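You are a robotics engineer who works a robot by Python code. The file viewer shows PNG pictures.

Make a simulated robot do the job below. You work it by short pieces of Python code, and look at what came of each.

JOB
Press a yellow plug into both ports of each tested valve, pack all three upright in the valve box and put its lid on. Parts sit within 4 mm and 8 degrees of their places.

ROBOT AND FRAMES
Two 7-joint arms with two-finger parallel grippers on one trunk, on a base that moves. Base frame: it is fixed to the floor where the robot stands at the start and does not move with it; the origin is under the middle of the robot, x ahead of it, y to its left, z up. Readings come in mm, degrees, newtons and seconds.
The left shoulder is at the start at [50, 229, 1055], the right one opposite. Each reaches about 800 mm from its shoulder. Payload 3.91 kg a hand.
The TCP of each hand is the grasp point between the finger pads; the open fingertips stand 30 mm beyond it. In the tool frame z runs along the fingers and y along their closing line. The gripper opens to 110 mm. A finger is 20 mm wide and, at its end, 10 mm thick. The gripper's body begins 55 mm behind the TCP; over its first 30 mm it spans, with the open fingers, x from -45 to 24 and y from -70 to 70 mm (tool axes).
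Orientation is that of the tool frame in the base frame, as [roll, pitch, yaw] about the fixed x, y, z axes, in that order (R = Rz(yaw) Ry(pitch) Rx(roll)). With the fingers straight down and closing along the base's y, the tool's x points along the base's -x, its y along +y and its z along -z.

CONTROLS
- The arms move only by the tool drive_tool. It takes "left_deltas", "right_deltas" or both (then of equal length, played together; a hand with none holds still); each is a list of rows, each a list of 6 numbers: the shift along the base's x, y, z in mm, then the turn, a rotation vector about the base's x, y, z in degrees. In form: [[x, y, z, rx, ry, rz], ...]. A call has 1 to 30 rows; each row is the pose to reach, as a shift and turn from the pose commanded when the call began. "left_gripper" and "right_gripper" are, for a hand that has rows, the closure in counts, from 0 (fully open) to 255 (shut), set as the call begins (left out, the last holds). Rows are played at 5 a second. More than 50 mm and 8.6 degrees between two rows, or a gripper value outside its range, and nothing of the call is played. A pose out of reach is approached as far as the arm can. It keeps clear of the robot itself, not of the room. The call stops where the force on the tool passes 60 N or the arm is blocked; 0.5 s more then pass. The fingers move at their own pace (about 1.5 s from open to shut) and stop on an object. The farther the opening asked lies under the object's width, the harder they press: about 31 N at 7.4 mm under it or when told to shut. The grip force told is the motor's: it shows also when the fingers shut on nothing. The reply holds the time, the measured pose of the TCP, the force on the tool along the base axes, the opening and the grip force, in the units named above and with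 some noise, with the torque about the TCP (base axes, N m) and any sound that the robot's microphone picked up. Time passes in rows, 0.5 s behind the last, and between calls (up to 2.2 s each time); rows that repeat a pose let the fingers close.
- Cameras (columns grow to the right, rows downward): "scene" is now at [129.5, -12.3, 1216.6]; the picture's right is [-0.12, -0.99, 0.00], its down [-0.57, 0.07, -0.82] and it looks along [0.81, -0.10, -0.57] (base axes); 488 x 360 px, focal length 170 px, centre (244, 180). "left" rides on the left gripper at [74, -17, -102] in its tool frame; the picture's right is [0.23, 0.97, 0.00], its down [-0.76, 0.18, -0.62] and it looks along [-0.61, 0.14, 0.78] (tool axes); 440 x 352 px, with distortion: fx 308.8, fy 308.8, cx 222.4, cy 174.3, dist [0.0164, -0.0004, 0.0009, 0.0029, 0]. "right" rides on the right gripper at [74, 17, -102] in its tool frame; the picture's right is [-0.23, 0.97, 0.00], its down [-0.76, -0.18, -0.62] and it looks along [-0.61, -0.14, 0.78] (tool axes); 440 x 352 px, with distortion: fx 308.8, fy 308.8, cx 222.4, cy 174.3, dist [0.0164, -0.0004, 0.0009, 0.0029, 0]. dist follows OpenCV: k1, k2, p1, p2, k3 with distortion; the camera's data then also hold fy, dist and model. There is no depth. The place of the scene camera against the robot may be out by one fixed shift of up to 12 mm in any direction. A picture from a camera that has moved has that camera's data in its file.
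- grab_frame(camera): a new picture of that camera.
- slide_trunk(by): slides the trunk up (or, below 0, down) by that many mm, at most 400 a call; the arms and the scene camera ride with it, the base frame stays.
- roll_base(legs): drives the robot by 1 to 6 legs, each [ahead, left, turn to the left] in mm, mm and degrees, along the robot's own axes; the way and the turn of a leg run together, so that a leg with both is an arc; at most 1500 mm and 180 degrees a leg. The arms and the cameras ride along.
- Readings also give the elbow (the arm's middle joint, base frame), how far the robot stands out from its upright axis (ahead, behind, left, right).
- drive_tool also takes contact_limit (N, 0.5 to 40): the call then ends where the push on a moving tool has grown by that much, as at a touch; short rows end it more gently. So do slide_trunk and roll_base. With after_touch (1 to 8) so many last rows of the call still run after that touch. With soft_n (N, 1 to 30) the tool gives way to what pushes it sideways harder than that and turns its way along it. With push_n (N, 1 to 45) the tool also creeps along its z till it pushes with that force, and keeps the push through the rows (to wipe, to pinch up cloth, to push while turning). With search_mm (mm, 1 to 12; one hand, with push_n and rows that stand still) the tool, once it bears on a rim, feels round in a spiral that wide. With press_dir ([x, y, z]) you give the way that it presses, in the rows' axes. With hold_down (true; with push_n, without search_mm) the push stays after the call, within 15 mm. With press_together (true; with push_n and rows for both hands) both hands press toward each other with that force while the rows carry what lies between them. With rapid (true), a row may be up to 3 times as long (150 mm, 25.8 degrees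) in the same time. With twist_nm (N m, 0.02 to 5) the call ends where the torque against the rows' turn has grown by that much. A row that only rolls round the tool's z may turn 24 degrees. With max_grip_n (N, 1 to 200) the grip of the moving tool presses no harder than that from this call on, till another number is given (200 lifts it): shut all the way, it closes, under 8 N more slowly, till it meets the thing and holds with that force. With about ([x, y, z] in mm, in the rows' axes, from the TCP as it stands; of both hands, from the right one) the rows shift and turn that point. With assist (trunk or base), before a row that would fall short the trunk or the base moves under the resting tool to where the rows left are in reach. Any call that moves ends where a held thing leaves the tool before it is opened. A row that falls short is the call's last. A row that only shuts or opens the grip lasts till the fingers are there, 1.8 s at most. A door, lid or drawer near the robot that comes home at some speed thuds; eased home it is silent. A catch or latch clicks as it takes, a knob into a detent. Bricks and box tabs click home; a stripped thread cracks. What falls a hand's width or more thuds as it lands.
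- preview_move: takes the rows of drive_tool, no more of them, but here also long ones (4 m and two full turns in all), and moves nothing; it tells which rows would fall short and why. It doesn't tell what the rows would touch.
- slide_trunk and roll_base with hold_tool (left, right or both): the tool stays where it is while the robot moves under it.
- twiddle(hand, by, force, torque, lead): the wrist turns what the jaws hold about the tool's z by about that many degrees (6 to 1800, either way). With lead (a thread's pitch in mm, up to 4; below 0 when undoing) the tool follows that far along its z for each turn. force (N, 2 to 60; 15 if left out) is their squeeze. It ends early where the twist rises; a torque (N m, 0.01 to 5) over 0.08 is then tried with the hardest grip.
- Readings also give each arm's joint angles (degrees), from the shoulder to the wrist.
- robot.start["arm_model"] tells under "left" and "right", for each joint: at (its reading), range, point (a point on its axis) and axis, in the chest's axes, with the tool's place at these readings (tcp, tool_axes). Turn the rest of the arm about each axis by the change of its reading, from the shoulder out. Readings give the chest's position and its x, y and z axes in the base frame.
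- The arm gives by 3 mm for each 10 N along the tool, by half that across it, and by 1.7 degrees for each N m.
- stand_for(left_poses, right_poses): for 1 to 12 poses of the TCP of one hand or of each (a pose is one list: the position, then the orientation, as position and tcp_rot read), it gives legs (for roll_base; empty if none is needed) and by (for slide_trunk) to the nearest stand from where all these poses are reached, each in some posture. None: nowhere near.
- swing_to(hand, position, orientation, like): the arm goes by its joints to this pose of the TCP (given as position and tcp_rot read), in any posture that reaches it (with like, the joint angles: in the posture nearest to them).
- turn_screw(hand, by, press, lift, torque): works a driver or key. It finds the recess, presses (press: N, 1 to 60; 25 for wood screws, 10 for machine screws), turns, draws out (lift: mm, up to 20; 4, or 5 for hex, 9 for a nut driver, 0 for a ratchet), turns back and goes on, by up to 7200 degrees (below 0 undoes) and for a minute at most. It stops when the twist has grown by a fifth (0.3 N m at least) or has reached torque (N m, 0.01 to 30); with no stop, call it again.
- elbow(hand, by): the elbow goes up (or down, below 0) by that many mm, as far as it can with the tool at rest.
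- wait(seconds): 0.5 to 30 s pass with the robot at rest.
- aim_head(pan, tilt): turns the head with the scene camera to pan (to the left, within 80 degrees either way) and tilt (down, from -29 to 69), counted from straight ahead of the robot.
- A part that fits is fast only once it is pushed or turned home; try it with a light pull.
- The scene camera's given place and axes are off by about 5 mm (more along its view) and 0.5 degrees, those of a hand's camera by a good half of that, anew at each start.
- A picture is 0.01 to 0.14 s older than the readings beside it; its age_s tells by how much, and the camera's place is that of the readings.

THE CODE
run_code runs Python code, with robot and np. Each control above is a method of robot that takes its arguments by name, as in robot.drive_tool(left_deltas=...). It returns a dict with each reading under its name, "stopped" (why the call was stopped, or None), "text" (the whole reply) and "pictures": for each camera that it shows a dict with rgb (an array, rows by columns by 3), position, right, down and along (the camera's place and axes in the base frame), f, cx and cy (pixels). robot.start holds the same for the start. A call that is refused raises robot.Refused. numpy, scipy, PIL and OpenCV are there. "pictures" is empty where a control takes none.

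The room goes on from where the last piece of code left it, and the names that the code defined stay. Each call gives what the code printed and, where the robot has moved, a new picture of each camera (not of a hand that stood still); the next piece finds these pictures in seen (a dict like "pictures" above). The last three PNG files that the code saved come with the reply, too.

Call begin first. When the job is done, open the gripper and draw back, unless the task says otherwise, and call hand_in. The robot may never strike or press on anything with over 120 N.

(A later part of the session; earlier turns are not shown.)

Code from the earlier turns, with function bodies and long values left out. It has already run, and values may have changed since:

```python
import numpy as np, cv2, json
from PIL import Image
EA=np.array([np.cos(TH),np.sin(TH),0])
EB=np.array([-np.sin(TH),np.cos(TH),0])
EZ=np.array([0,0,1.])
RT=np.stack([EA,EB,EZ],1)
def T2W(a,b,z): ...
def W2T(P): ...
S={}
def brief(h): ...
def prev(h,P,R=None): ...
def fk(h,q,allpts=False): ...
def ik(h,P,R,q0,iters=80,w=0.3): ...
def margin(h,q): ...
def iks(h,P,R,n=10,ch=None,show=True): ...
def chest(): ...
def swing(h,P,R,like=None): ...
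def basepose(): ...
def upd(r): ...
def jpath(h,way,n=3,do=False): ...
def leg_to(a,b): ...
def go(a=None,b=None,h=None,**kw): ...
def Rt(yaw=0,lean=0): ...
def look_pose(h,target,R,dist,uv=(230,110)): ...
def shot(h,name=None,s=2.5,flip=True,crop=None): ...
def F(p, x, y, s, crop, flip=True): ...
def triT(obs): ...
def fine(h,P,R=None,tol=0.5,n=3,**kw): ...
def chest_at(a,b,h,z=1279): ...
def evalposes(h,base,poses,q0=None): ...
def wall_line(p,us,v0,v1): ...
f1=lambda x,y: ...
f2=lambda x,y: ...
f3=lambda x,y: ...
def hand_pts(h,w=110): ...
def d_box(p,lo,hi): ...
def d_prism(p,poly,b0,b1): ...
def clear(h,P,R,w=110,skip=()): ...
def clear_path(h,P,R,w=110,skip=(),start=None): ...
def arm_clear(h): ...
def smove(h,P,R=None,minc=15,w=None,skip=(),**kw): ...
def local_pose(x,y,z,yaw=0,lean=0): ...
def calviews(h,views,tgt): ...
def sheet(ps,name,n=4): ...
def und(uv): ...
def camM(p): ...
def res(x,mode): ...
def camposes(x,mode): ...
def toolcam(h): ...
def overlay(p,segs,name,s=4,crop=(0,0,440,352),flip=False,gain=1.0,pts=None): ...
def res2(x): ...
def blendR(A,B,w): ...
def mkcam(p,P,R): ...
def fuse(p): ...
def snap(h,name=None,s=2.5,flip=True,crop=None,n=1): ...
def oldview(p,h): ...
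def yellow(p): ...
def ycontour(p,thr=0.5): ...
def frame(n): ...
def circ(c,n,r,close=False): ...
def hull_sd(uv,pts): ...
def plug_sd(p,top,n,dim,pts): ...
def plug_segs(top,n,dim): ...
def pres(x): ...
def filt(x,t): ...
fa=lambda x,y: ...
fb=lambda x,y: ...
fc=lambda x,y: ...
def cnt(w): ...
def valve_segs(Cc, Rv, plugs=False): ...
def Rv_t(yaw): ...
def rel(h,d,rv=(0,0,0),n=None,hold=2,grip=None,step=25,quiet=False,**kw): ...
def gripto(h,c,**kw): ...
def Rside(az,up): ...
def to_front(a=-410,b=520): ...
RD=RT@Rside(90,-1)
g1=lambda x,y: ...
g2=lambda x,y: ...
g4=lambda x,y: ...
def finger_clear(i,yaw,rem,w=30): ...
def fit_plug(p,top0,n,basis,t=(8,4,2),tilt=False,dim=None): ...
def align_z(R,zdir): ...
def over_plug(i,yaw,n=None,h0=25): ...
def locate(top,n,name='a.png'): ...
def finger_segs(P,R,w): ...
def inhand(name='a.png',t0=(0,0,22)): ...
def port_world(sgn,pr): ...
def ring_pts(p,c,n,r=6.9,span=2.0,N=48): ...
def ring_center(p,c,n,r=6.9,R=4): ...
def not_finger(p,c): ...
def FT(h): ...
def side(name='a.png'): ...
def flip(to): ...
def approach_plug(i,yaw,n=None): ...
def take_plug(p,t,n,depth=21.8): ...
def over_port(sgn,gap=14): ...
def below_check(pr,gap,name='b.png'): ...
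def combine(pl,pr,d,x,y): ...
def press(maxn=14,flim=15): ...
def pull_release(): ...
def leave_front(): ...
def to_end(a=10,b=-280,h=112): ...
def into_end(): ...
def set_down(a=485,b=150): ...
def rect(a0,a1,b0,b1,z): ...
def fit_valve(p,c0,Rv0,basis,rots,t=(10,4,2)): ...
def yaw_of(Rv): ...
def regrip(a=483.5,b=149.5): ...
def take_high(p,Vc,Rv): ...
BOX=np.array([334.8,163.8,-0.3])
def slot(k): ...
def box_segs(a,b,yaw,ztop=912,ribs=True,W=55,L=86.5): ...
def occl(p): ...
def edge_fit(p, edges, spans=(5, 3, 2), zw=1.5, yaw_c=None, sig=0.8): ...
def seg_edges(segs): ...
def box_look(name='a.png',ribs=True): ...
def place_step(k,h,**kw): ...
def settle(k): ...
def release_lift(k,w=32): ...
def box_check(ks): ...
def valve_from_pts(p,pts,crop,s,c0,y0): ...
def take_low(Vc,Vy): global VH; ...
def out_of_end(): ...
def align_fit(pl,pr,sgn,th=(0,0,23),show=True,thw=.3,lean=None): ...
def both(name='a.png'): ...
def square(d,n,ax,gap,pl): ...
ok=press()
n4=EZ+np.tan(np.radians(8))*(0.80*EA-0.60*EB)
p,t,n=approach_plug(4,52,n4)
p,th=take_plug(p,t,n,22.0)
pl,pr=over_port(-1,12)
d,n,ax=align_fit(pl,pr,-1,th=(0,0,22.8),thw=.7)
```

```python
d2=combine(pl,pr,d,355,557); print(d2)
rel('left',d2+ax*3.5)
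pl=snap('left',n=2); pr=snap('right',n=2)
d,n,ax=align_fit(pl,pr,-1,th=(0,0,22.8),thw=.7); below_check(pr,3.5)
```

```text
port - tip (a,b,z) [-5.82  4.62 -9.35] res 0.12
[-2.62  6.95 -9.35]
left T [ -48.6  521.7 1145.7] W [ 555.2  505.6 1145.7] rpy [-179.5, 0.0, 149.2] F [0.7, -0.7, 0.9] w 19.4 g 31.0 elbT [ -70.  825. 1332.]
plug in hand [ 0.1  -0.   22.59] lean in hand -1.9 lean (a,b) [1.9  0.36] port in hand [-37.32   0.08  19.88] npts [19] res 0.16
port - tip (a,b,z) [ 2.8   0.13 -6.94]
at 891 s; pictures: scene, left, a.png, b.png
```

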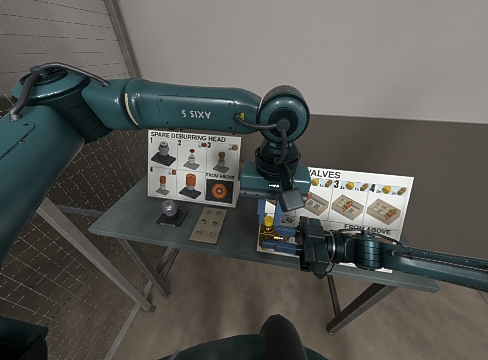

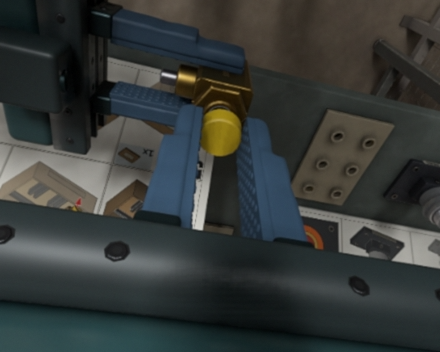

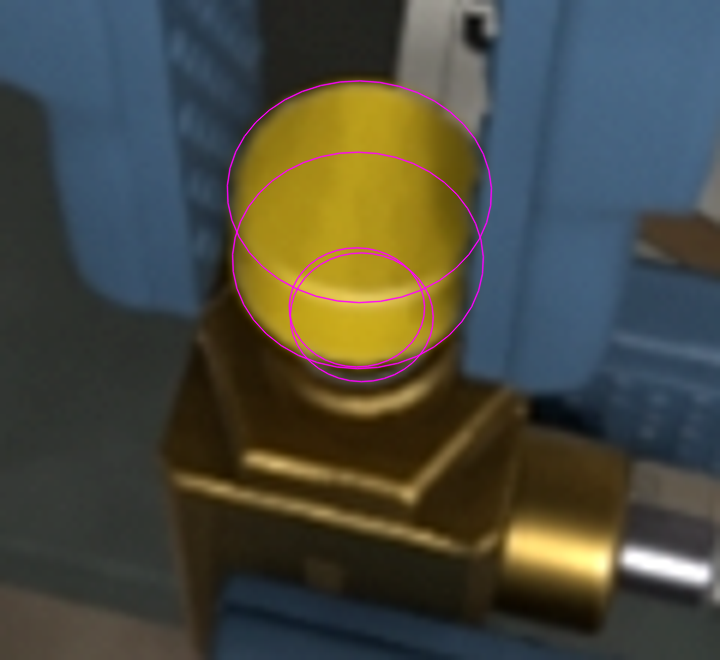

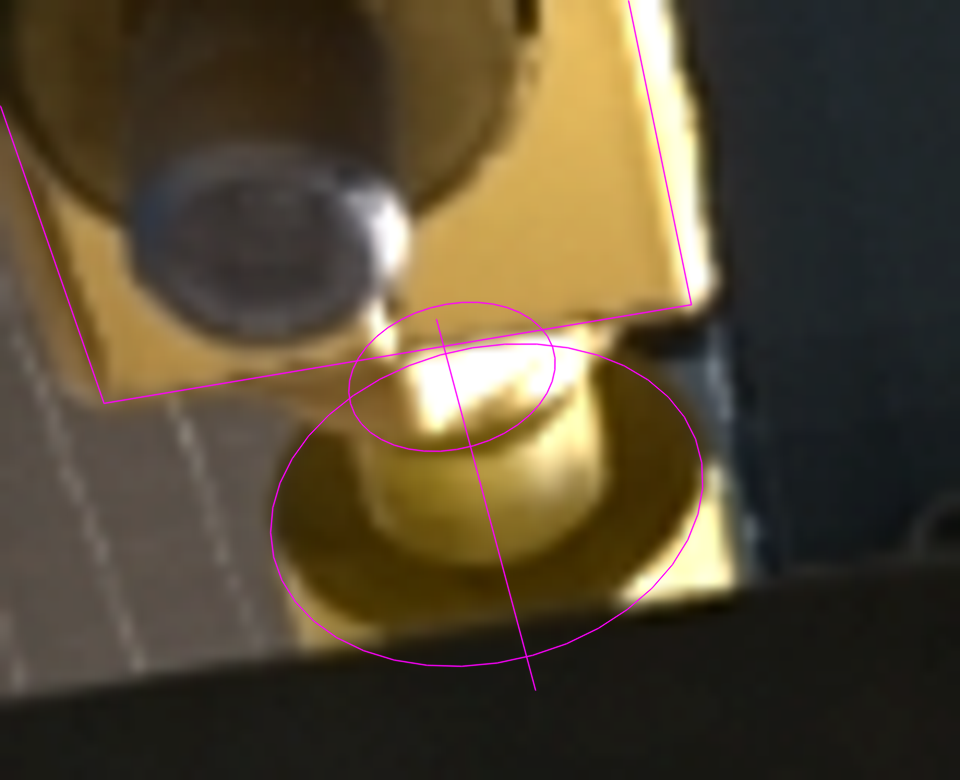

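```python
import inspect
d2=combine(pl,pr,d,455,356)
for xy in [(452,377),(462,360),(450,345)]: combine(pl,pr,d,*xy)
Image.fromarray(overlay(pr,[],None,14,(215,178,275,228),False,0.9)).save('b.png')
```

```text
port - tip (a,b,z) [ 0.45 -0.28 -2.58] res 0.1
port - tip (a,b,z) [ 0.44 -0.05 -3.29] res 0.48
port - tip (a,b,z) [ 0.67 -0.26 -2.91] res 0.05
port - tip (a,b,z) [ 0.26 -0.37 -2.04] res 0.01
at 891 s; pictures: b.png
```

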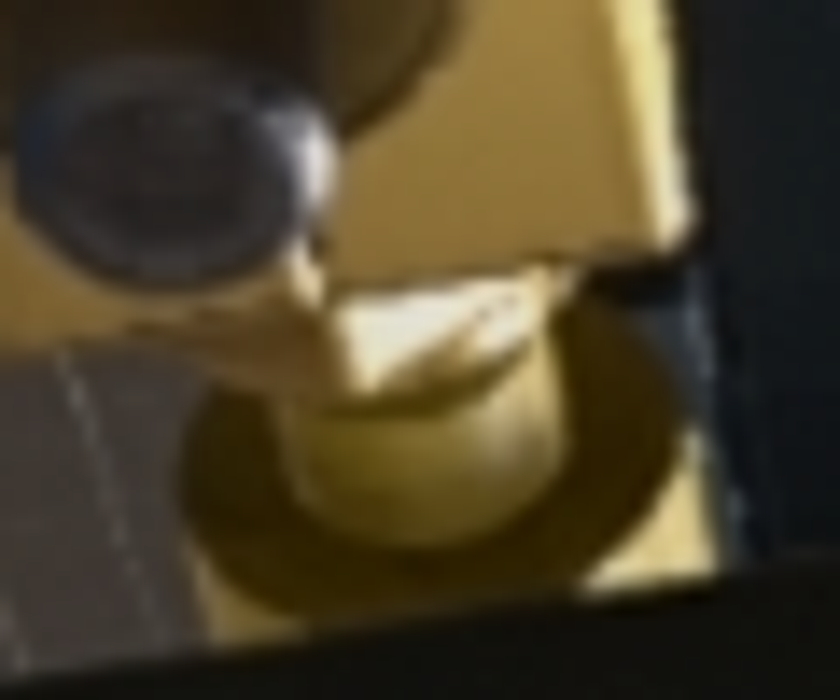

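```python
rel('left',d2+ax*1.0)
pl,pr=side('b.png')
ok=press(); print(ok)
if ok: pull_release()
pl,pr=side()
```

```text
left T [ -46.9  521.1 1141.2] W [ 556.4  504.2 1141.2] rpy [-179.4, 0.0, 149.2] F [-0.4, -0.3, 1.0] w 19.4 g 31.1 elbT [ -69.  824. 1331.]
2 [ 1.9 -0.6  1. ] [-1.4  1.2 -5.3] 19.4
4 [3.  1.2 3.2] [-2.6 -0.9 -7.2] 19.4
6 [ 1.9 -0.7  4.4] [-2.3  1.8 -8.8] 19.4
8 [ 1.6 -2.2  4.9] [-2.4  1.3 -9. ] 19.4
10 [ 1.1 -0.4  8.2] [ -0.5   0.1 -11.8] 19.4
  >> heard: snap
12 [ 2.4 -0.2  7. ] [ -2.   -1.5 -10.6] 19.4
14 [3.3 0.3 9.3] [ -4.   -0.3 -11.9] 19.4
16 [ 2.5  0.5 11.2] [ -2.9  -0.6 -15.4] 19.4
18 [ 3.1  0.5 13.1] [ -3.4  -1.9 -17.1] 19.3
20 [ 0.9  0.3 16.2] [ -2.3  -0.4 -20.9] 19.3
True
pull [ 2.8  0.3 -2.2] [-2.8  0.1 -2.4]
push [3.  1.1 6.5]
left T [ -49.7  521.6 1132.8] W [ 554.2  506.1 1132.8] rpy [-179.4, 0.0, 149.0] F [0.4, 0.0, 0.1] w 31.3 g 0.1 elbT [ -68.  825. 1325.]
left T [ -51.7  522.4 1173.5] W [ 552.9  507.8 1173.5] rpy [-179.4, 0.0, 148.9] F [-0.4, -0.4, -0.3] w 31.3 g 0.1 elbT [ -73.  822. 1344.]
at 912 s; pictures: scene, right, left, b.png, a.png
```

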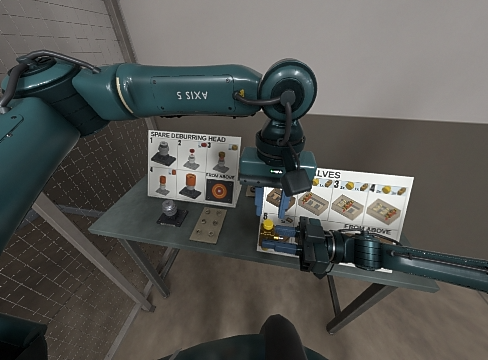

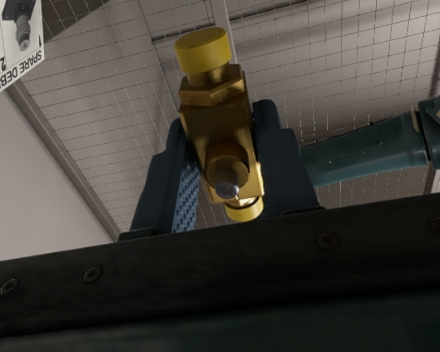

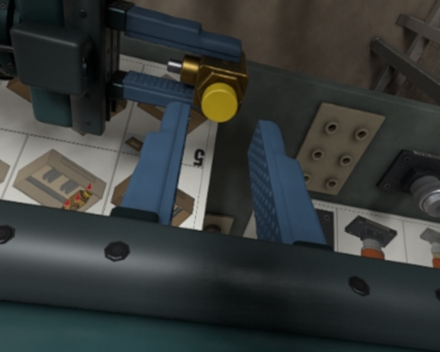

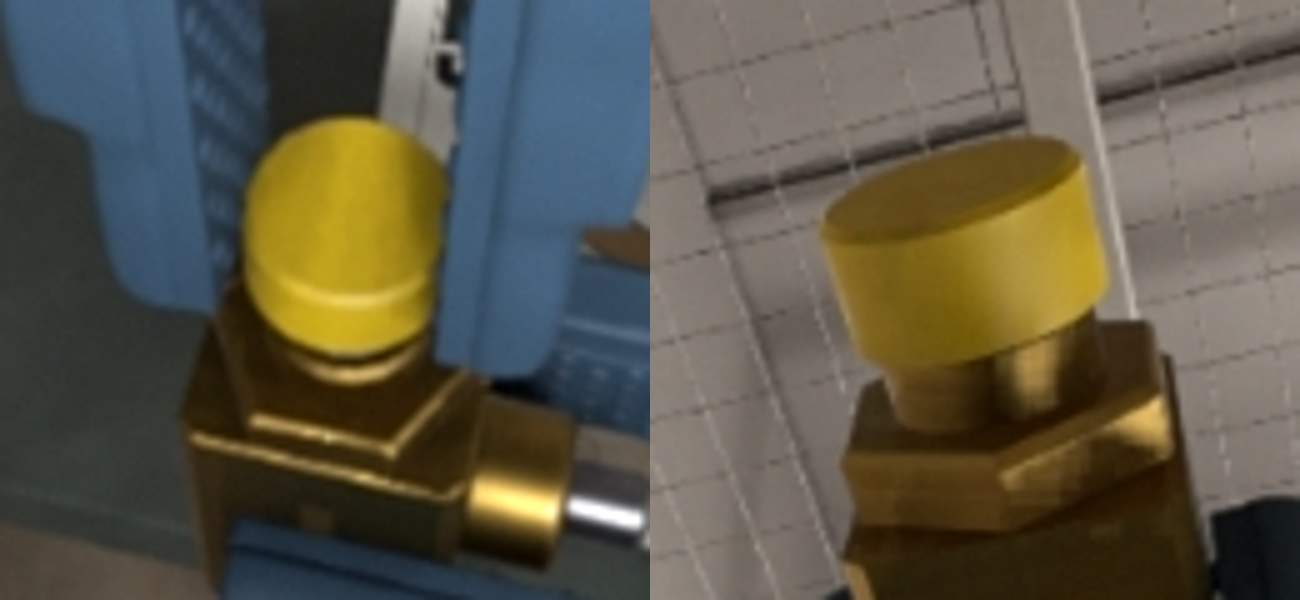

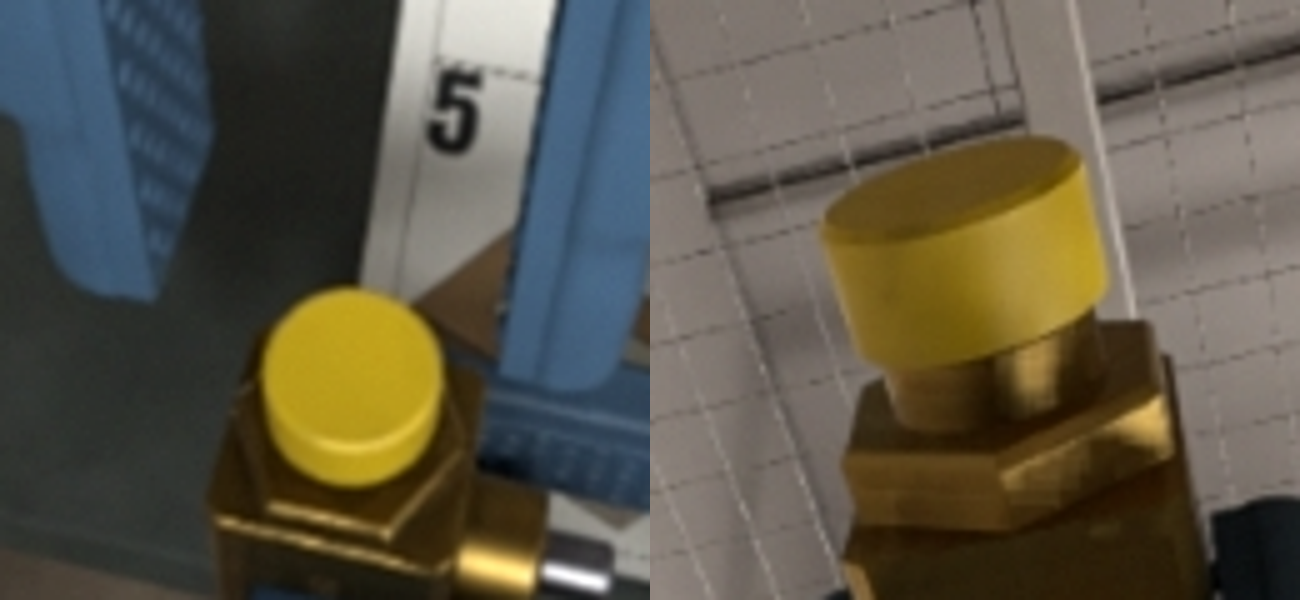

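```python
below_check(pr,-8)
```

```text
at 912 s; pictures: b.png
```

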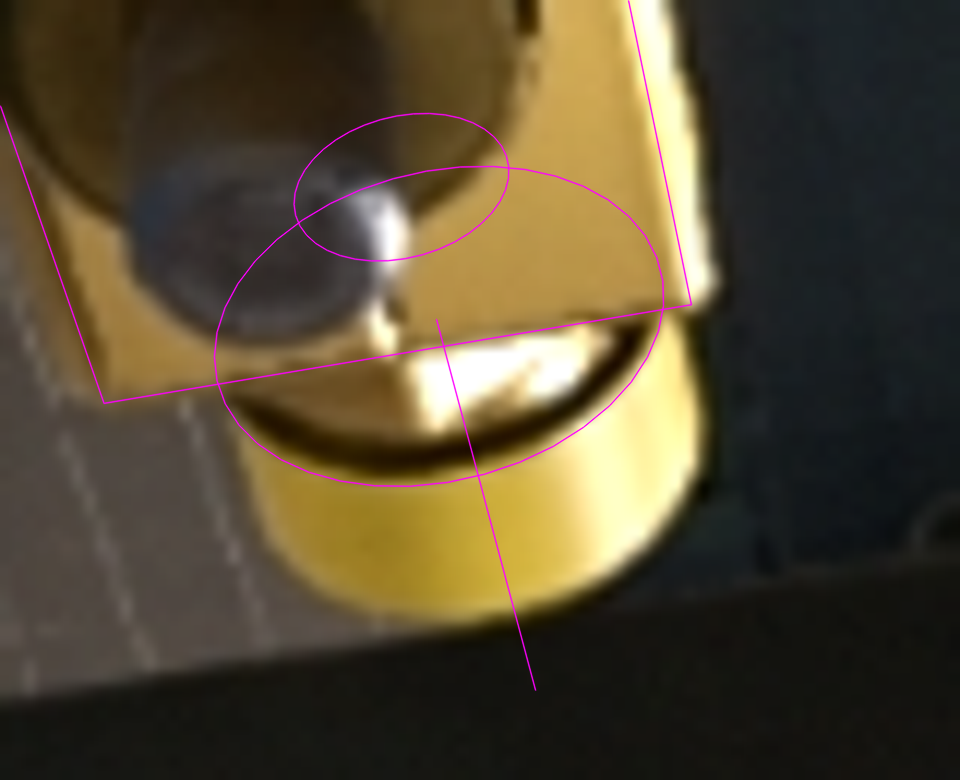

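```python
leave_front(); to_end(); print(basepose())
```

```text
clear (207.0, 'card1') arm (316.3, 'card1') [111.6, 36.1, -84.4, 106.9, -67.4, 101.7, -106.0]
   clear (214.4, 'card1') arm (363.5, 'card1') [112.8, 52.8, -83.3, 111.4, -72.1, 105.3, -118.3]
   clear (44.1, 'card1') arm (112.7, 'card1') [53.8, 52.4, -84.0, 113.1, -7.8, 29.6, -24.5]
right T [ -44.3  501.3 1059.8] W [ 548.4  485.9 1059.8] rpy [51.1, -89.8, -172.0] F [0.3, -0.1, -4.8] w 27.7 g 31.2 elbT [-225.   72. 1077.]
   clear (47.1, 'card1') arm (111.9, 'card1') [36.1, 48.5, -62.1, 113.0, -33.7, 33.9, -93.5]
   clear (85.6, 'card1') arm (264.1, 'card1') [103.1, 38.7, -85.8, 115.3, -75.7, 96.6, -57.0]
right T [   9.2  319.4 1228.4] W [ 500.9  302.3 1228.4] rpy [-179.7, 5.1, 149.2] F [0.5, 0.1, -5.1] w 27.7 g 31.1 elbT [-150.   76. 1324.]
   clear (168.4, 'card1') arm (301.9, 'card1') [108.5, 48.1, -81.8, 107.9, -75.6, 104.6, -118.0]
base [-342.  -281.3   -0. ] [-107.3, -34.6, -30.9] [461.0, 295.0, 527.0, 510.0]
base [-342.1 -281.1  106.8] [-111.8, -33.2, 75.8] [461.0, 295.0, 527.0, 511.0]
base [   4.2 -295.2  106.8] [179.6, -219.2, 75.5] [461.0, 295.0, 526.0, 511.0]
base [   9.2 -279.3  112.1] [191.4, -213.1, 81.2] [461.0, 295.0, 526.0, 511.0]
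[   9.16 -279.35  112.06]
at 945 s; pictures: scene, right, left
```

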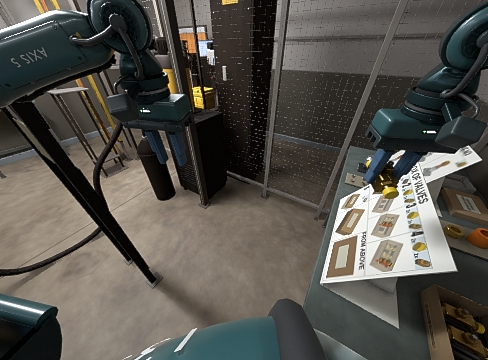

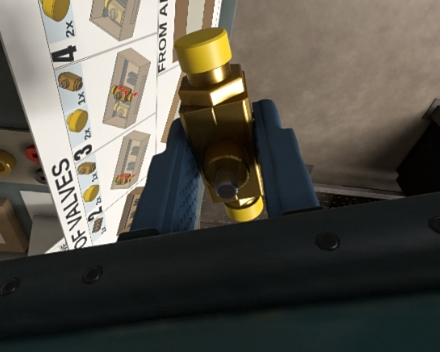

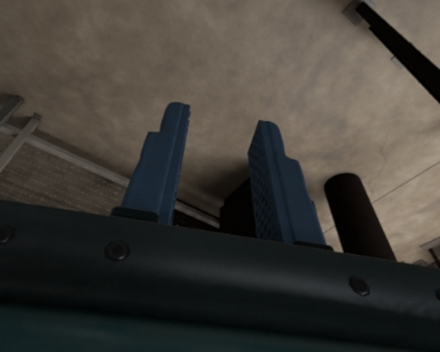

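```python
into_end(); set_down(); p,Vc,Rv=regrip()
```

```text
off by [ 0.8 -2.4 -1.9]
   clear (82.5, 'card1') arm (108.3, 'wall') [107.4, 75.6, -78.7, 105.4, -77.5, 115.8, -125.2]
  off by [-3.3  1.2  4.4]
   clear (80.0, 'card1') arm (55.6, 'wall') [100.0, 95.1, -82.0, 110.3, -84.5, 107.1, -116.9]
right T [ 390.5  171.8 1017.2] W [ 752.3  -20.1 1017.2] rpy [179.7, 0.0, 168.8] F [-0.1, -0.6, -4.4] w 27.7 g 30.9 elbT [ 510. -100. 1256.]
  off by [ 1.4  1.3 -2.8]
   clear (74.7, 'card1') arm (38.8, 'wall') [86.8, 107.3, -95.9, 112.5, -92.7, 81.1, -82.3]
   clear (56.4, 'box') arm (36.5, 'wall') [82.4, 112.3, -104.1, 100.3, -91.1, 68.9, -80.3]
   clear (12.0, 'table') arm (41.8, 'wall') [79.2, 105.8, -114.4, 94.4, -89.4, 55.0, -80.2]
right T [485.6 151.7 887.2] W [823.6 -86.2 887.2] rpy [-179.9, -0.2, 149.1] F [-1.5, -0.9, 0.3] w 27.7 g 31.0 elbT [ 506.  -91. 1254.]
right T [485.7 151.8 887.2] W [823.7 -86.2 887.2] rpy [-179.9, -0.2, 149.1] F [0.5, 0.6, -0.4] w 49.9 g 0.0 elbT [ 510.  -91. 1255.]
right T [487.6 151.5 944. ] W [825.2 -87.4 944. ] rpy [-179.9, -0.2, 149.2] F [0.1, -0.1, -0.4] w 49.9 g 0.1 elbT [ 511. -117. 1265.]
   clear (64.3, 'wall') arm (38.6, 'wall') [78.2, 114.2, -94.5, 104.1, -88.9, 73.9, -78.4]
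   clear (63.0, 'table') arm (37.6, 'wall') [75.4, 110.6, -102.8, 99.9, -89.7, 62.8, -79.2]
valve fit [4.44 2.52 0.05] 0.42 176
[487.94 152.02 867.  ] 0.04897477478974304
at 964 s; pictures: scene, right, a.png
```

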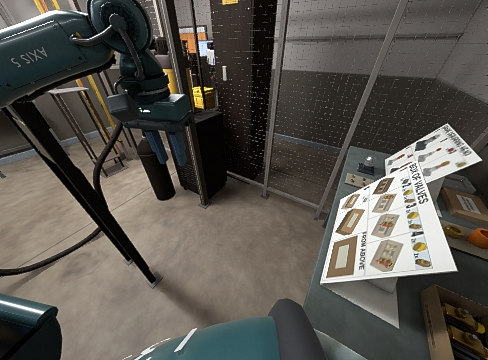

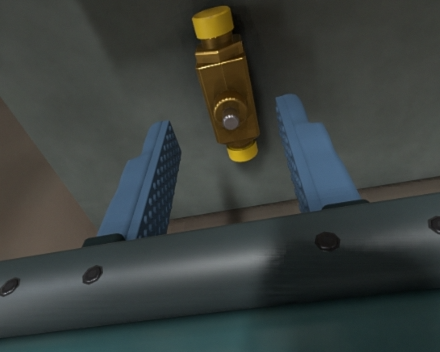

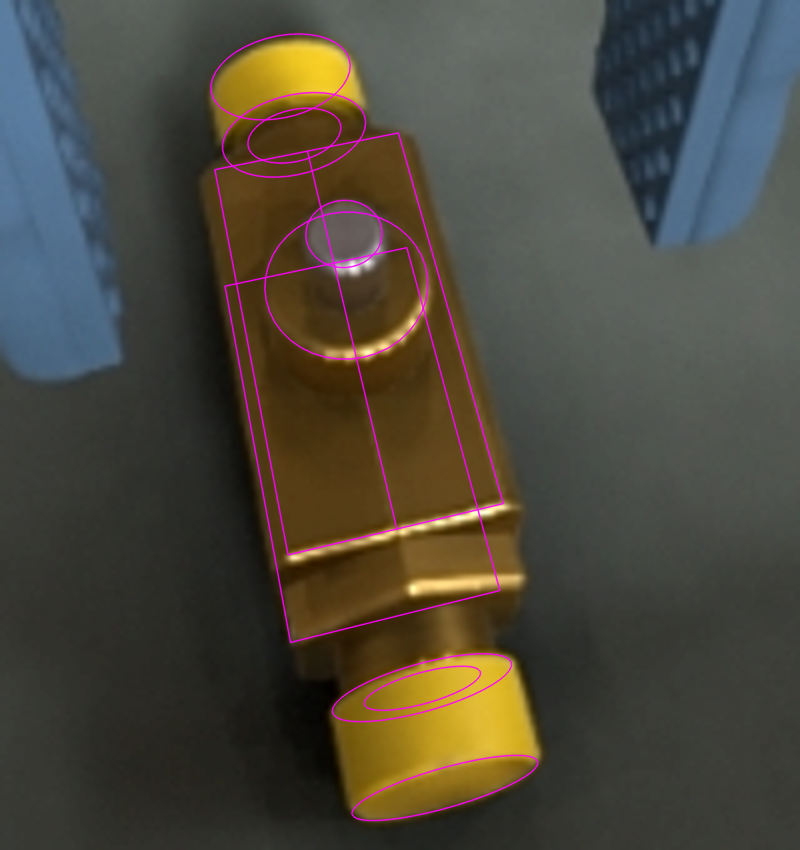

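```python
VHc,VHR=take_high(p,Vc,Rv)
smove('right',slot(-1)+[0,0,108],Rt(BOX[2],0),hold=3)
place_step(-1,48,contact_limit=4); p,x=box_look()
```

```text
right T [488.5 149.4 900.3] W [824.9 -89.7 900.3] rpy [-179.9, -0.2, 148.9] F [-0.2, -0.1, 0.4] w 49.9 g 0.0 elbT [ 508.  -98. 1265.]
right T [488.5 149.5 900.4] W [824.9 -89.6 900.4] rpy [180.0, -0.2, 149.2] F [-0.4, 0.1, 0.4] w 27.5 g 31.1 elbT [ 508.  -98. 1265.]
right T [485.6 148.1 984.1] W [821.7 -89.3 984.1] rpy [-179.9, -0.2, 149.1] F [0.4, -0.5, -4.6] w 27.5 g 30.7 elbT [ 513. -130. 1283.]
valve fit [ 1.18  0.02  2.27 -0.04] 0.2 205
in hand [ 1.18  0.02 35.27]
right T [337.5 111.8 977.2] W [676.  -44.4 977.2] rpy [-180.0, 0.2, 148.6] F [-0.2, 0.1, -4.8] w 27.5 g 31.1 elbT [ 511. -106. 1282.]
  off by [ 3.1 -0.7 -0.8]
   clear (35.0, 'box') arm (38.1, 'wall') [70.5, 109.4, -93.7, 127.7, -98.8, 68.7, -47.5]
box shift [ 1.18 -0.99  0.65] yaw -0.17 0.12 225 tcp [338.96 112.65 977.51]
valve - slot [ 2.16  2.88 71.59] tilt [0.15 0.02]
right T [334.7 108.6 953.8] W [672.  -45.7 953.8] rpy [-179.9, 0.1, 149.2] F [-0.3, -0.1, -3.5] w 27.5 g 30.9 elbT [ 509.  -97. 1278.]
box shift [ 1.1  -0.56  1.01] yaw -0.0 0.28 209 tcp [335.23 109.44 954.01]
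at 974 s; pictures: scene, right, b.png, a.png
```

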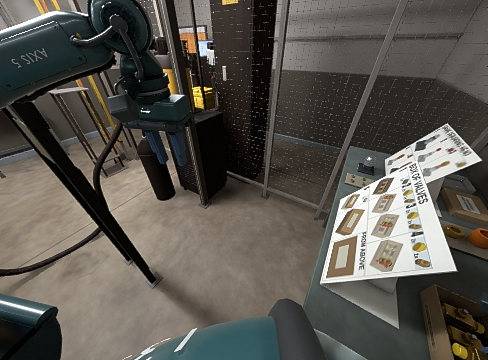

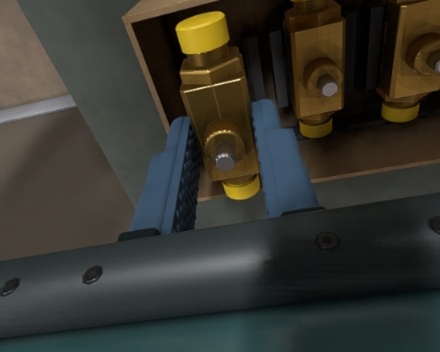

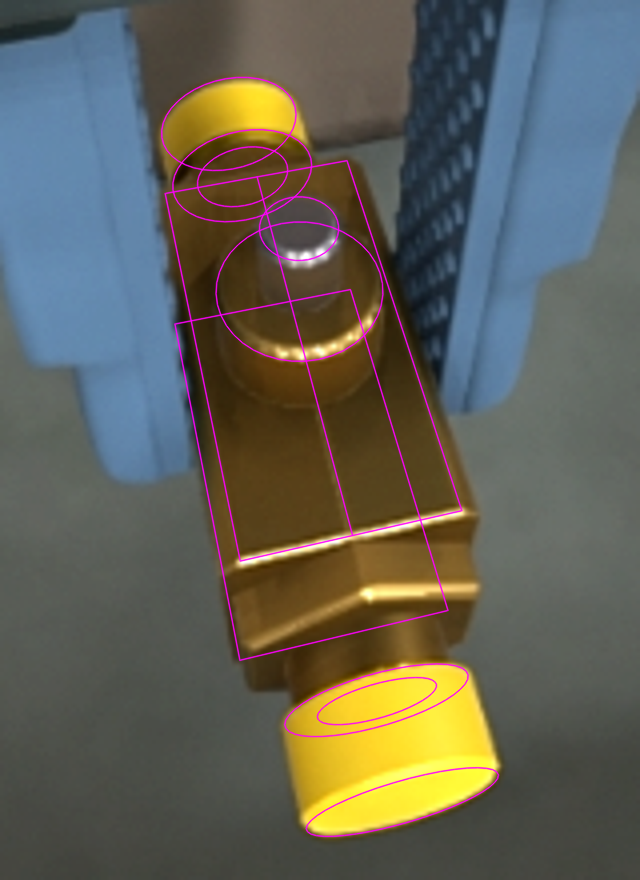

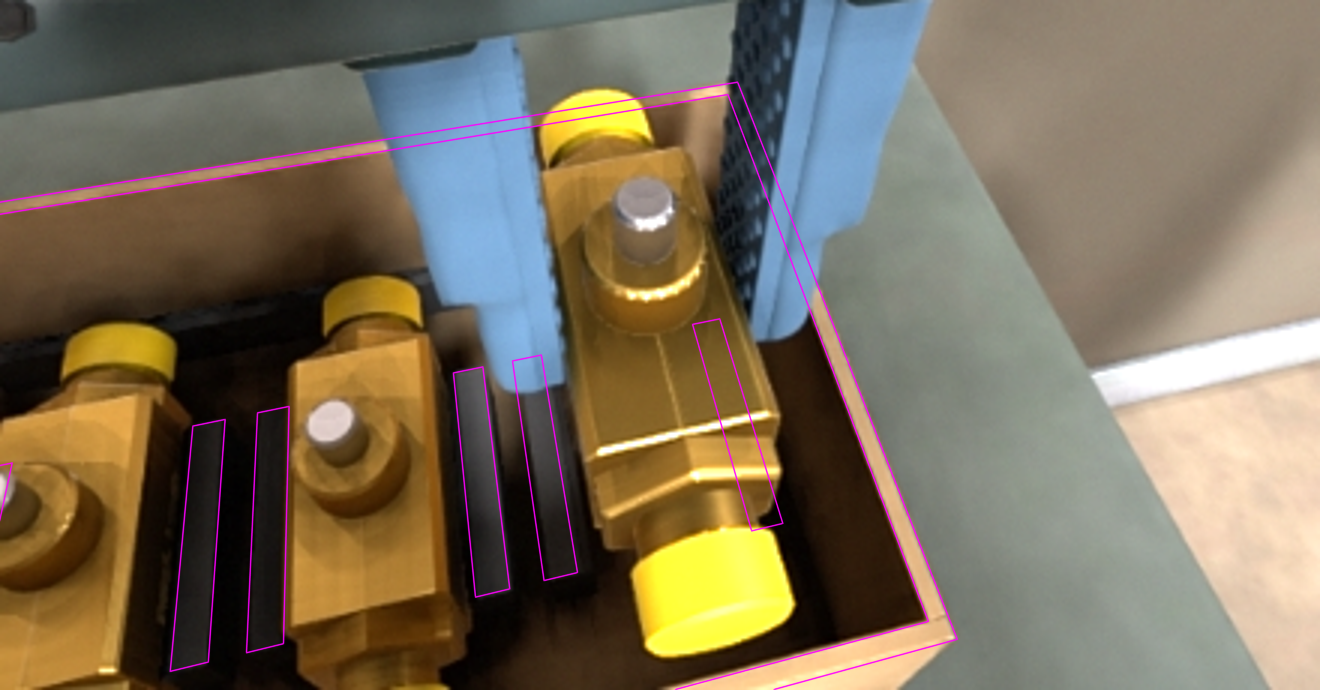

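```python
for h in (28,18,7):
    r=place_step(-1,h,contact_limit=4)
    if r['stopped']: print('STOP',r['stopped']); break
p,x=box_look(); print('valve - slot',(p['P']+p['R']@VHc-slot(-1)-x[:3])@RT)
```

```text
box shift [ 1.19 -0.52  0.96] yaw -0.03 0.27 212 tcp [335.33 109.5  954.02]
valve - slot [-1.54 -0.83 47.79] tilt [ 0.04 -0.11]
right T [335.6 108.7 933. ] W [672.8 -46.1 933. ] rpy [-179.9, 0.0, 148.6] F [-0.4, -0.6, -4.6] w 27.5 g 31.0 elbT [ 507.  -87. 1277.]
box shift [ 0.59 -0.93 -0.06] yaw 0.2 0.32 205 tcp [336.4  109.23 934.18]
valve - slot [ 0.17 -0.68 28.96] tilt [ 0.1  -0.09]
right T [336.2 110.2 925.2] W [674.1 -45.1 925.2] rpy [179.7, -0.2, 149.0] F [-0.6, 0.8, -4.2] w 27.5 g 30.8 elbT [ 505.  -81. 1272.]
box shift [ 0.54 -0.38  0.17] yaw 0.21 0.54 148 tcp [335.66 110.82 925.14]
valve - slot [-0.67  0.61 19.7 ] tilt [-0.15  0.31]
STOPPED: stopped in row 1 (right hand): the force on the tool changed by as much as was asked; the commanded pose now lies on the row's line, as far along as the tool got
  >> stopped in row 1 (right hand): the force on the tool changed by as much as was asked; the commanded pose now lies on the row's line, as far along as the tool got
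right T [335.  110.4 919.1] W [673.1 -44.3 919.1] rpy [179.8, -0.1, 149.0] F [-0.5, 0.2, -4.4] w 27.5 g 30.3 elbT [ 504.  -77. 1271.]
STOP stopped in row 1 (right hand): the force on the tool changed by as much as was asked; the commanded pose now lies on the row's line, as far along as the tool got
box shift [ 0.74 -0.79  0.03] yaw 0.31 0.51 149 tcp [335.87 110.49 919.69]
valve - slot [-0.63  0.62 14.39]
at 980 s; pictures: scene, right, a.png
```

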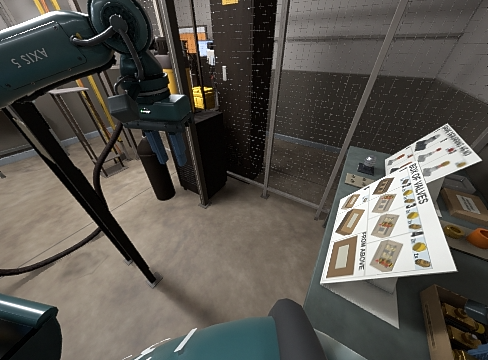

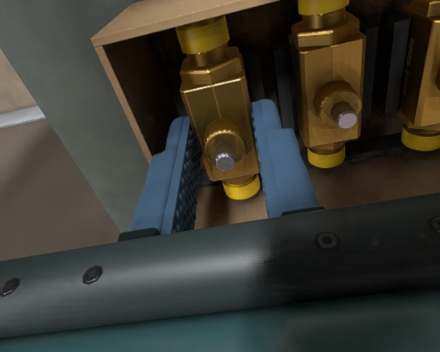

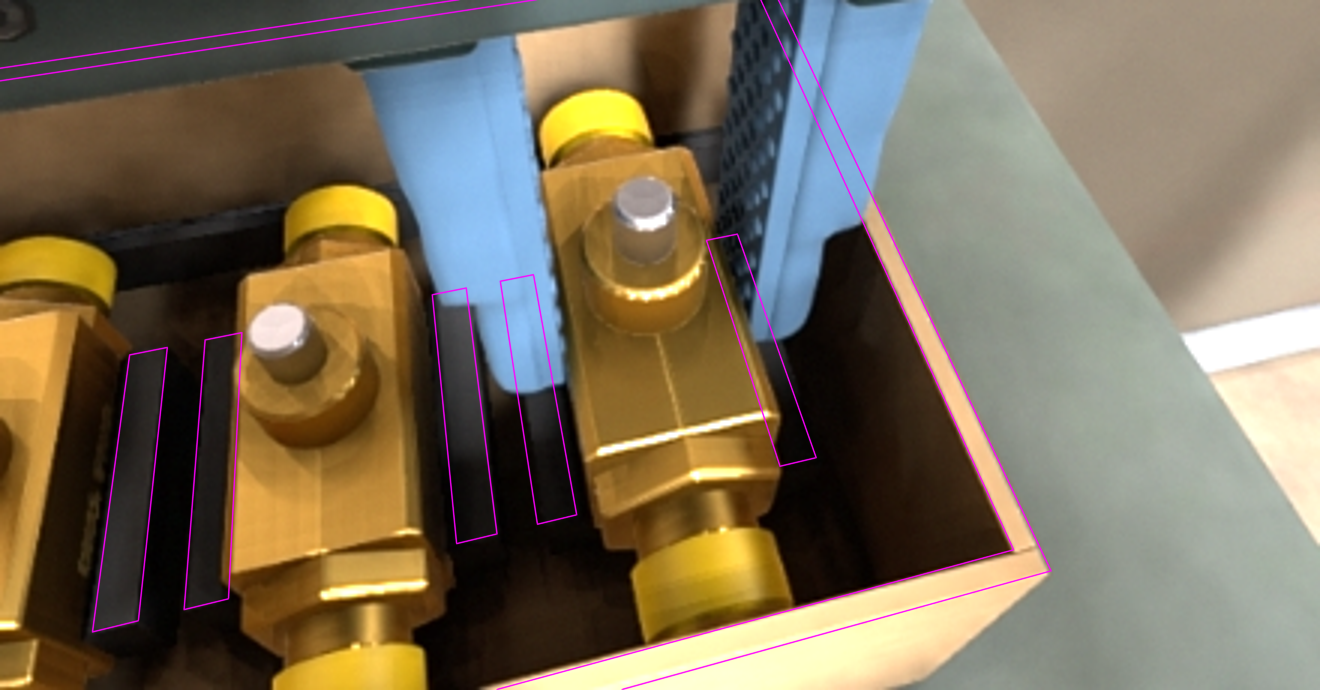

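```python
for i in range(3):
    rel('right',[0,0,-3],quiet=True,hold=3); f=FT('right'); print(W2T(S['right_position']).round(1),f)
    if f[2]>-2 or np.hypot(*f[:2])>2.5: break
p,x=box_look(); print('valve - slot',(p['P']+p['R']@VHc-slot(-1)-x[:3])@RT)
```

```text
[335.2 108.6 916.2] [-0.8 -3.  -3.7]
box shift [ 0.33 -1.29 -0.6 ] yaw 0.18 0.52 152 tcp [335.23 109.48 915.88]
valve - slot [-0.73 -0.12 11.21]
at 981 s; pictures: scene, right, a.png
```

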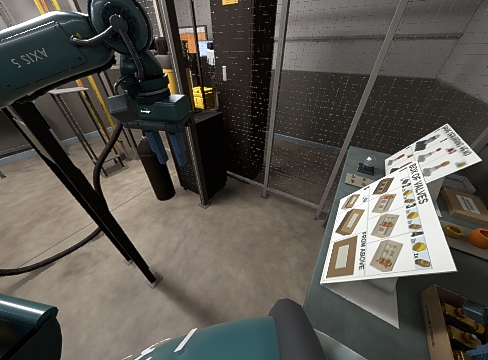

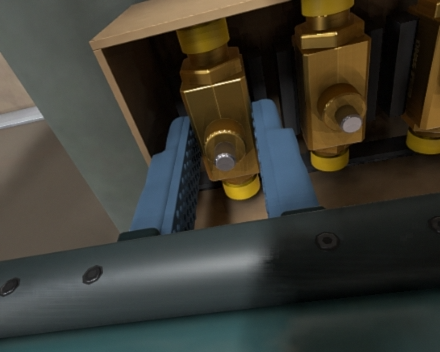

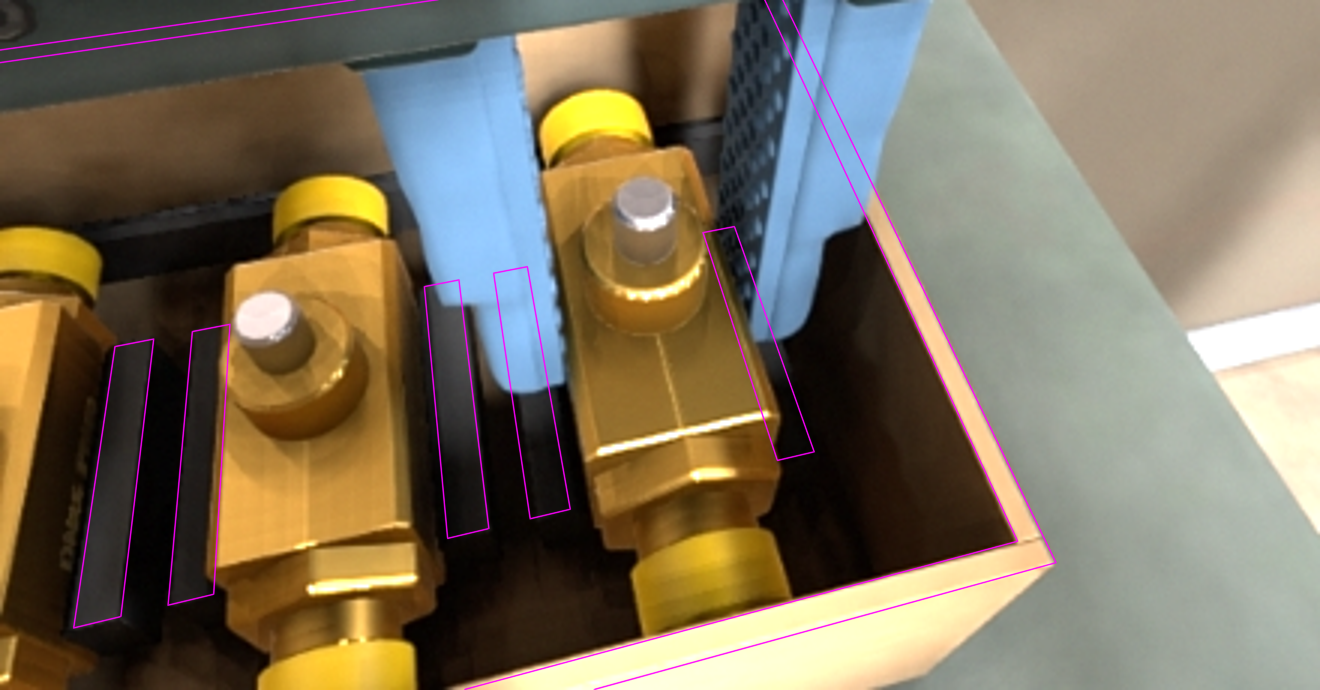

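```python
rel('right',-0.6*EB,quiet=True,hold=3); print(W2T(S['right_position']).round(1),FT('right'))
for i in range(4):
    f=FT('right'); c=np.where(abs(f[:2])>1.5,f[:2]*0.15,0)
    rel('right',c[0]*EA+c[1]*EB+[0,0,-2.5],quiet=True,hold=3); f=FT('right'); print(W2T(S['right_position']).round(1),f)
    if f[2]>-1.5 or np.hypot(*f[:2])>4: break
p,x=box_look(); print('valve - slot',(p['P']+p['R']@VHc-slot(-1)-x[:3])@RT)
```

```text
[335.4 108.8 916.2] [-0.6 -2.8 -4.2]
[337.2 111.4 913.5] [-0.2 -3.  -4.3]
[335.9 109.3 910.7] [-0.1 -0.5 -3.2]
[335.1 109.  906.7] [-0.4  0.  -4.9]
[337.5 109.7 905. ] [ 0.6  0.5 -4.8]
box shift [ 1.04 -0.16 -0.88] yaw 0.24 0.45 152 tcp [337.59 110.14 905.26]
valve - slot [ 0.81 -0.36  0.87]
at 986 s; pictures: scene, right, a.png
```

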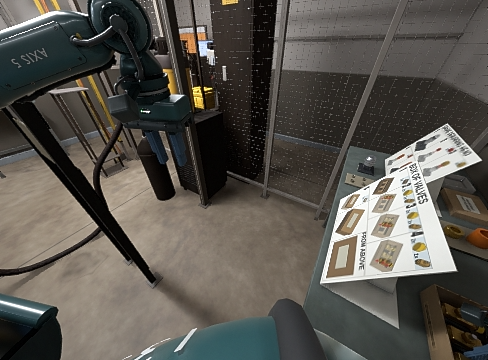

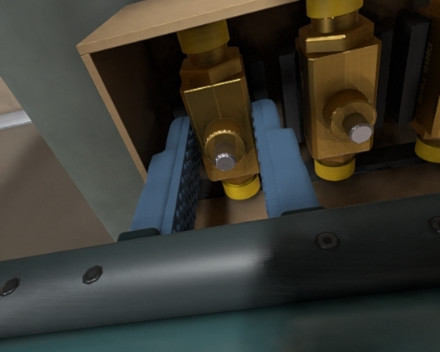

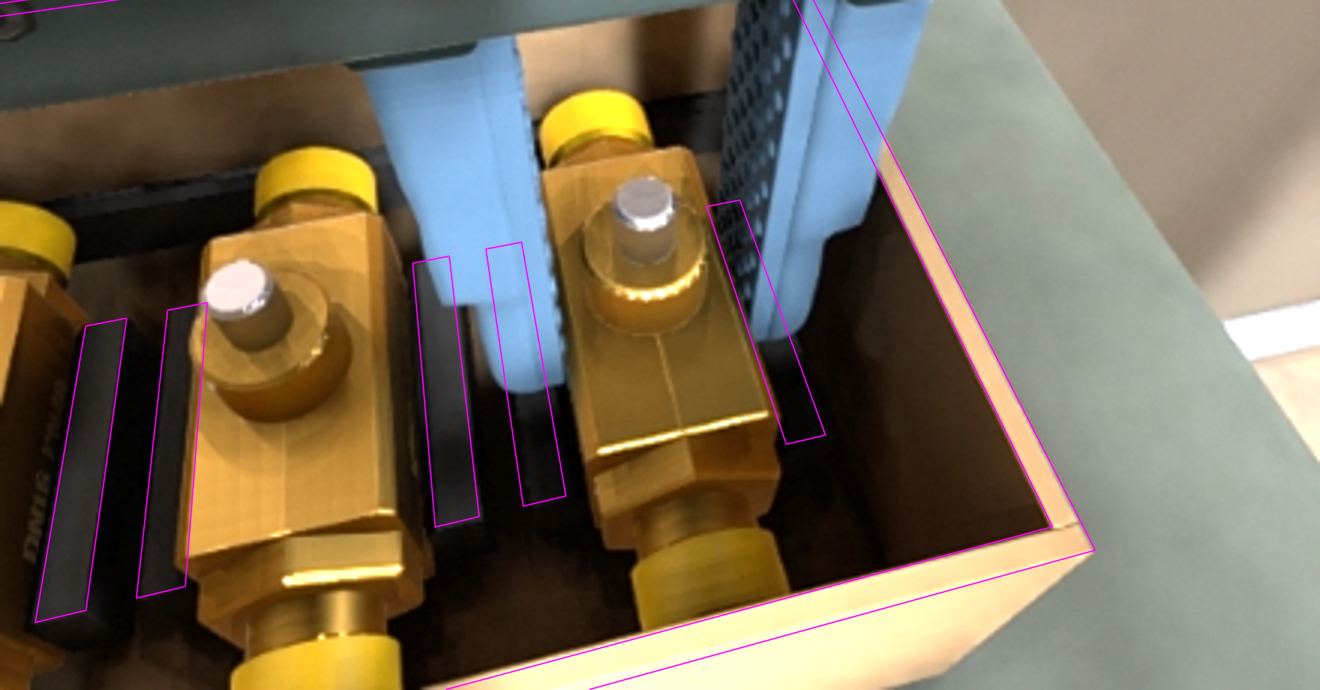

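```python
settle(-1); release_lift(-1); gripto('right',0); p=box_check([1,0,-1])
```

```text
[337.  109.3 903.5] [-1.2 -0.7 -5. ]
[337.1 109.3 903.4] [ 1.6 -0.4  0. ]
box shift [ 0.68 -0.53  0.05] yaw -1.03 0.47 144 tcp [337.31 110.11 904.07]
valve - slot [ 0.88 -0.03 -1.25]
right T [337.1 109.3 903.5] W [674.4 -46.3 903.5] rpy [179.9, -0.1, 149.0] F [0.2, 0.3, -0.7] w 31.5 g 0.2 elbT [ 502.  -70. 1268.]
right T [335.2 111.8 916.5] W [674.  -43.2 916.5] rpy [179.9, -0.1, 149.0] F [0.5, -1.6, 0.5] w 31.5 g 0.0 elbT [ 505.  -76. 1275.]
right T [336.6 109.2 945. ] W [673.9 -46.1 945. ] rpy [179.8, -0.1, 149.0] F [1.0, -0.8, -0.6] w 31.5 g 0.0 elbT [ 507.  -93. 1279.]
right T [336.1 108.7 990.6] W [673.2 -46.3 990.6] rpy [179.9, -0.2, 149.0] F [0.4, 0.1, 0.4] w 31.5 g 0.0 elbT [ 506. -114. 1285.]
right T [335.9 108.6 990.7] W [673.  -46.3 990.7] rpy [179.9, -0.1, 149.0] F [-0.5, 0.1, 0.7] w 110.0 g 0.0 elbT [ 506. -114. 1285.]
  off by [ 2.2  3.1 -1. ]
   clear (37.7, 'card1') arm (42.2, 'wall') [74.4, 103.4, -91.9, 114.5, -83.3, 66.6, -59.9]
box [-1.08  0.99  3.74] 0.01580402610961976 0.09356537431583284
at 1000 s; pictures: scene, right, a.png
```

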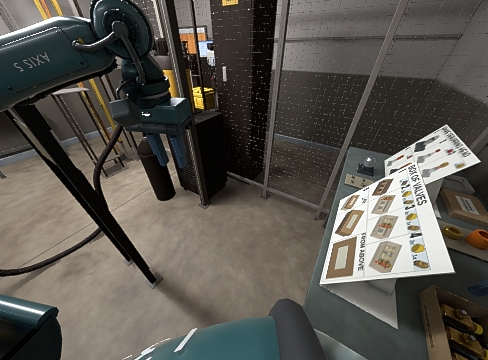

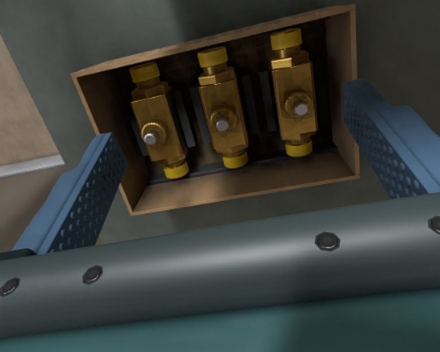

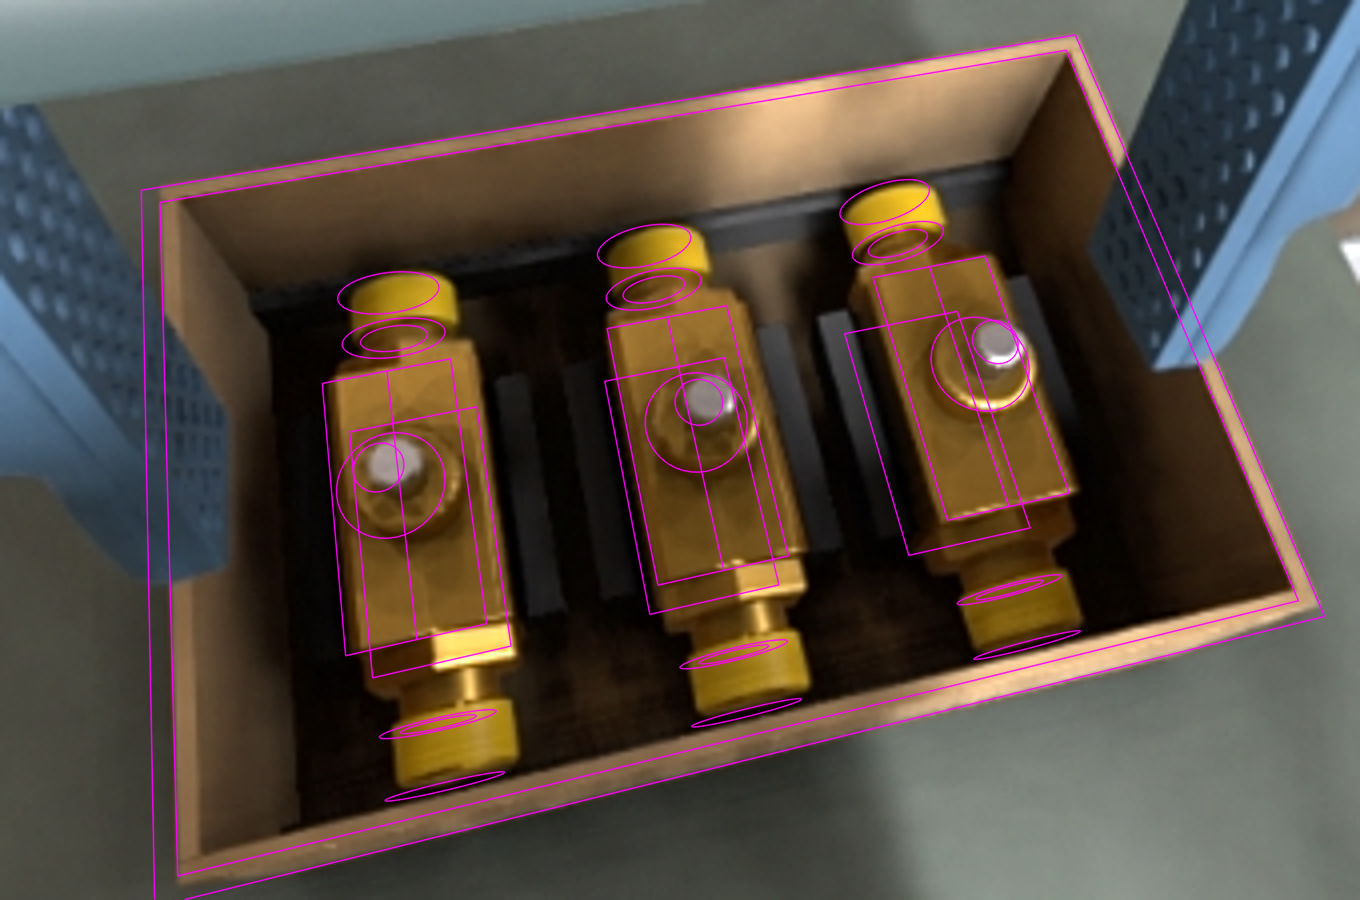

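```python
best=None
for db in (-3,-2,-1,0):
  for dz in (-2,0):
    sh=db*EB+[0,0,dz]
    x,m,k=edge_fit(p,seg_edges([s+sh for s in box_segs(*BOX,ribs=False)]),yaw_c=T2W(BOX[0],BOX[1],900)); x[:3]+=sh
    print(db,dz,(x[:3]@RT).round(2),round(x[3],2),round(m,3),k)
    if best is None or k>best[0]: best=(k,x.copy())
x=best[1]
segs=[s+x[:3] for s in box_segs(*BOX,ribs=False)]
for k in (1,0,-1):
    segs+=valve_segs(slot(k)+x[:3],Rv_t(BOX[2]),True)
    Vc,Rv=fit_valve(p,slot(k)+x[:3],Rv_t(BOX[2]),[EA,EB],[EZ])
overlay(p,segs,'a.png',4,(60,0,400,225),True,1.8)
```

```text
-3 -2 [ 0.83 -0.99  0.4 ] -0.06 0.081 269
-3 0 [ 0.83 -1.    0.44] -0.06 0.079 268
-2 -2 [ 0.84 -0.96  0.37] -0.04 0.083 270
-2 0 [ 0.84 -0.98  0.42] -0.04 0.074 269
-1 -2 [ 0.84 -0.95  0.37] -0.04 0.076 272
-1 0 [ 0.86 -0.95  0.38] -0.04 0.071 272
0 -2 [ 0.84 -0.92  0.34] -0.02 0.077 269
0 0 [-1.08  0.99  3.74] 0.02 0.094 232
valve fit [ 0.27 -0.57 -0.03] 0.42 138
valve fit [ 0.62 -0.98 -0.53] 0.57 140
valve fit [ 0.51  0.52 -0.96] 0.57 126
at 1000 s; pictures: a.png
```

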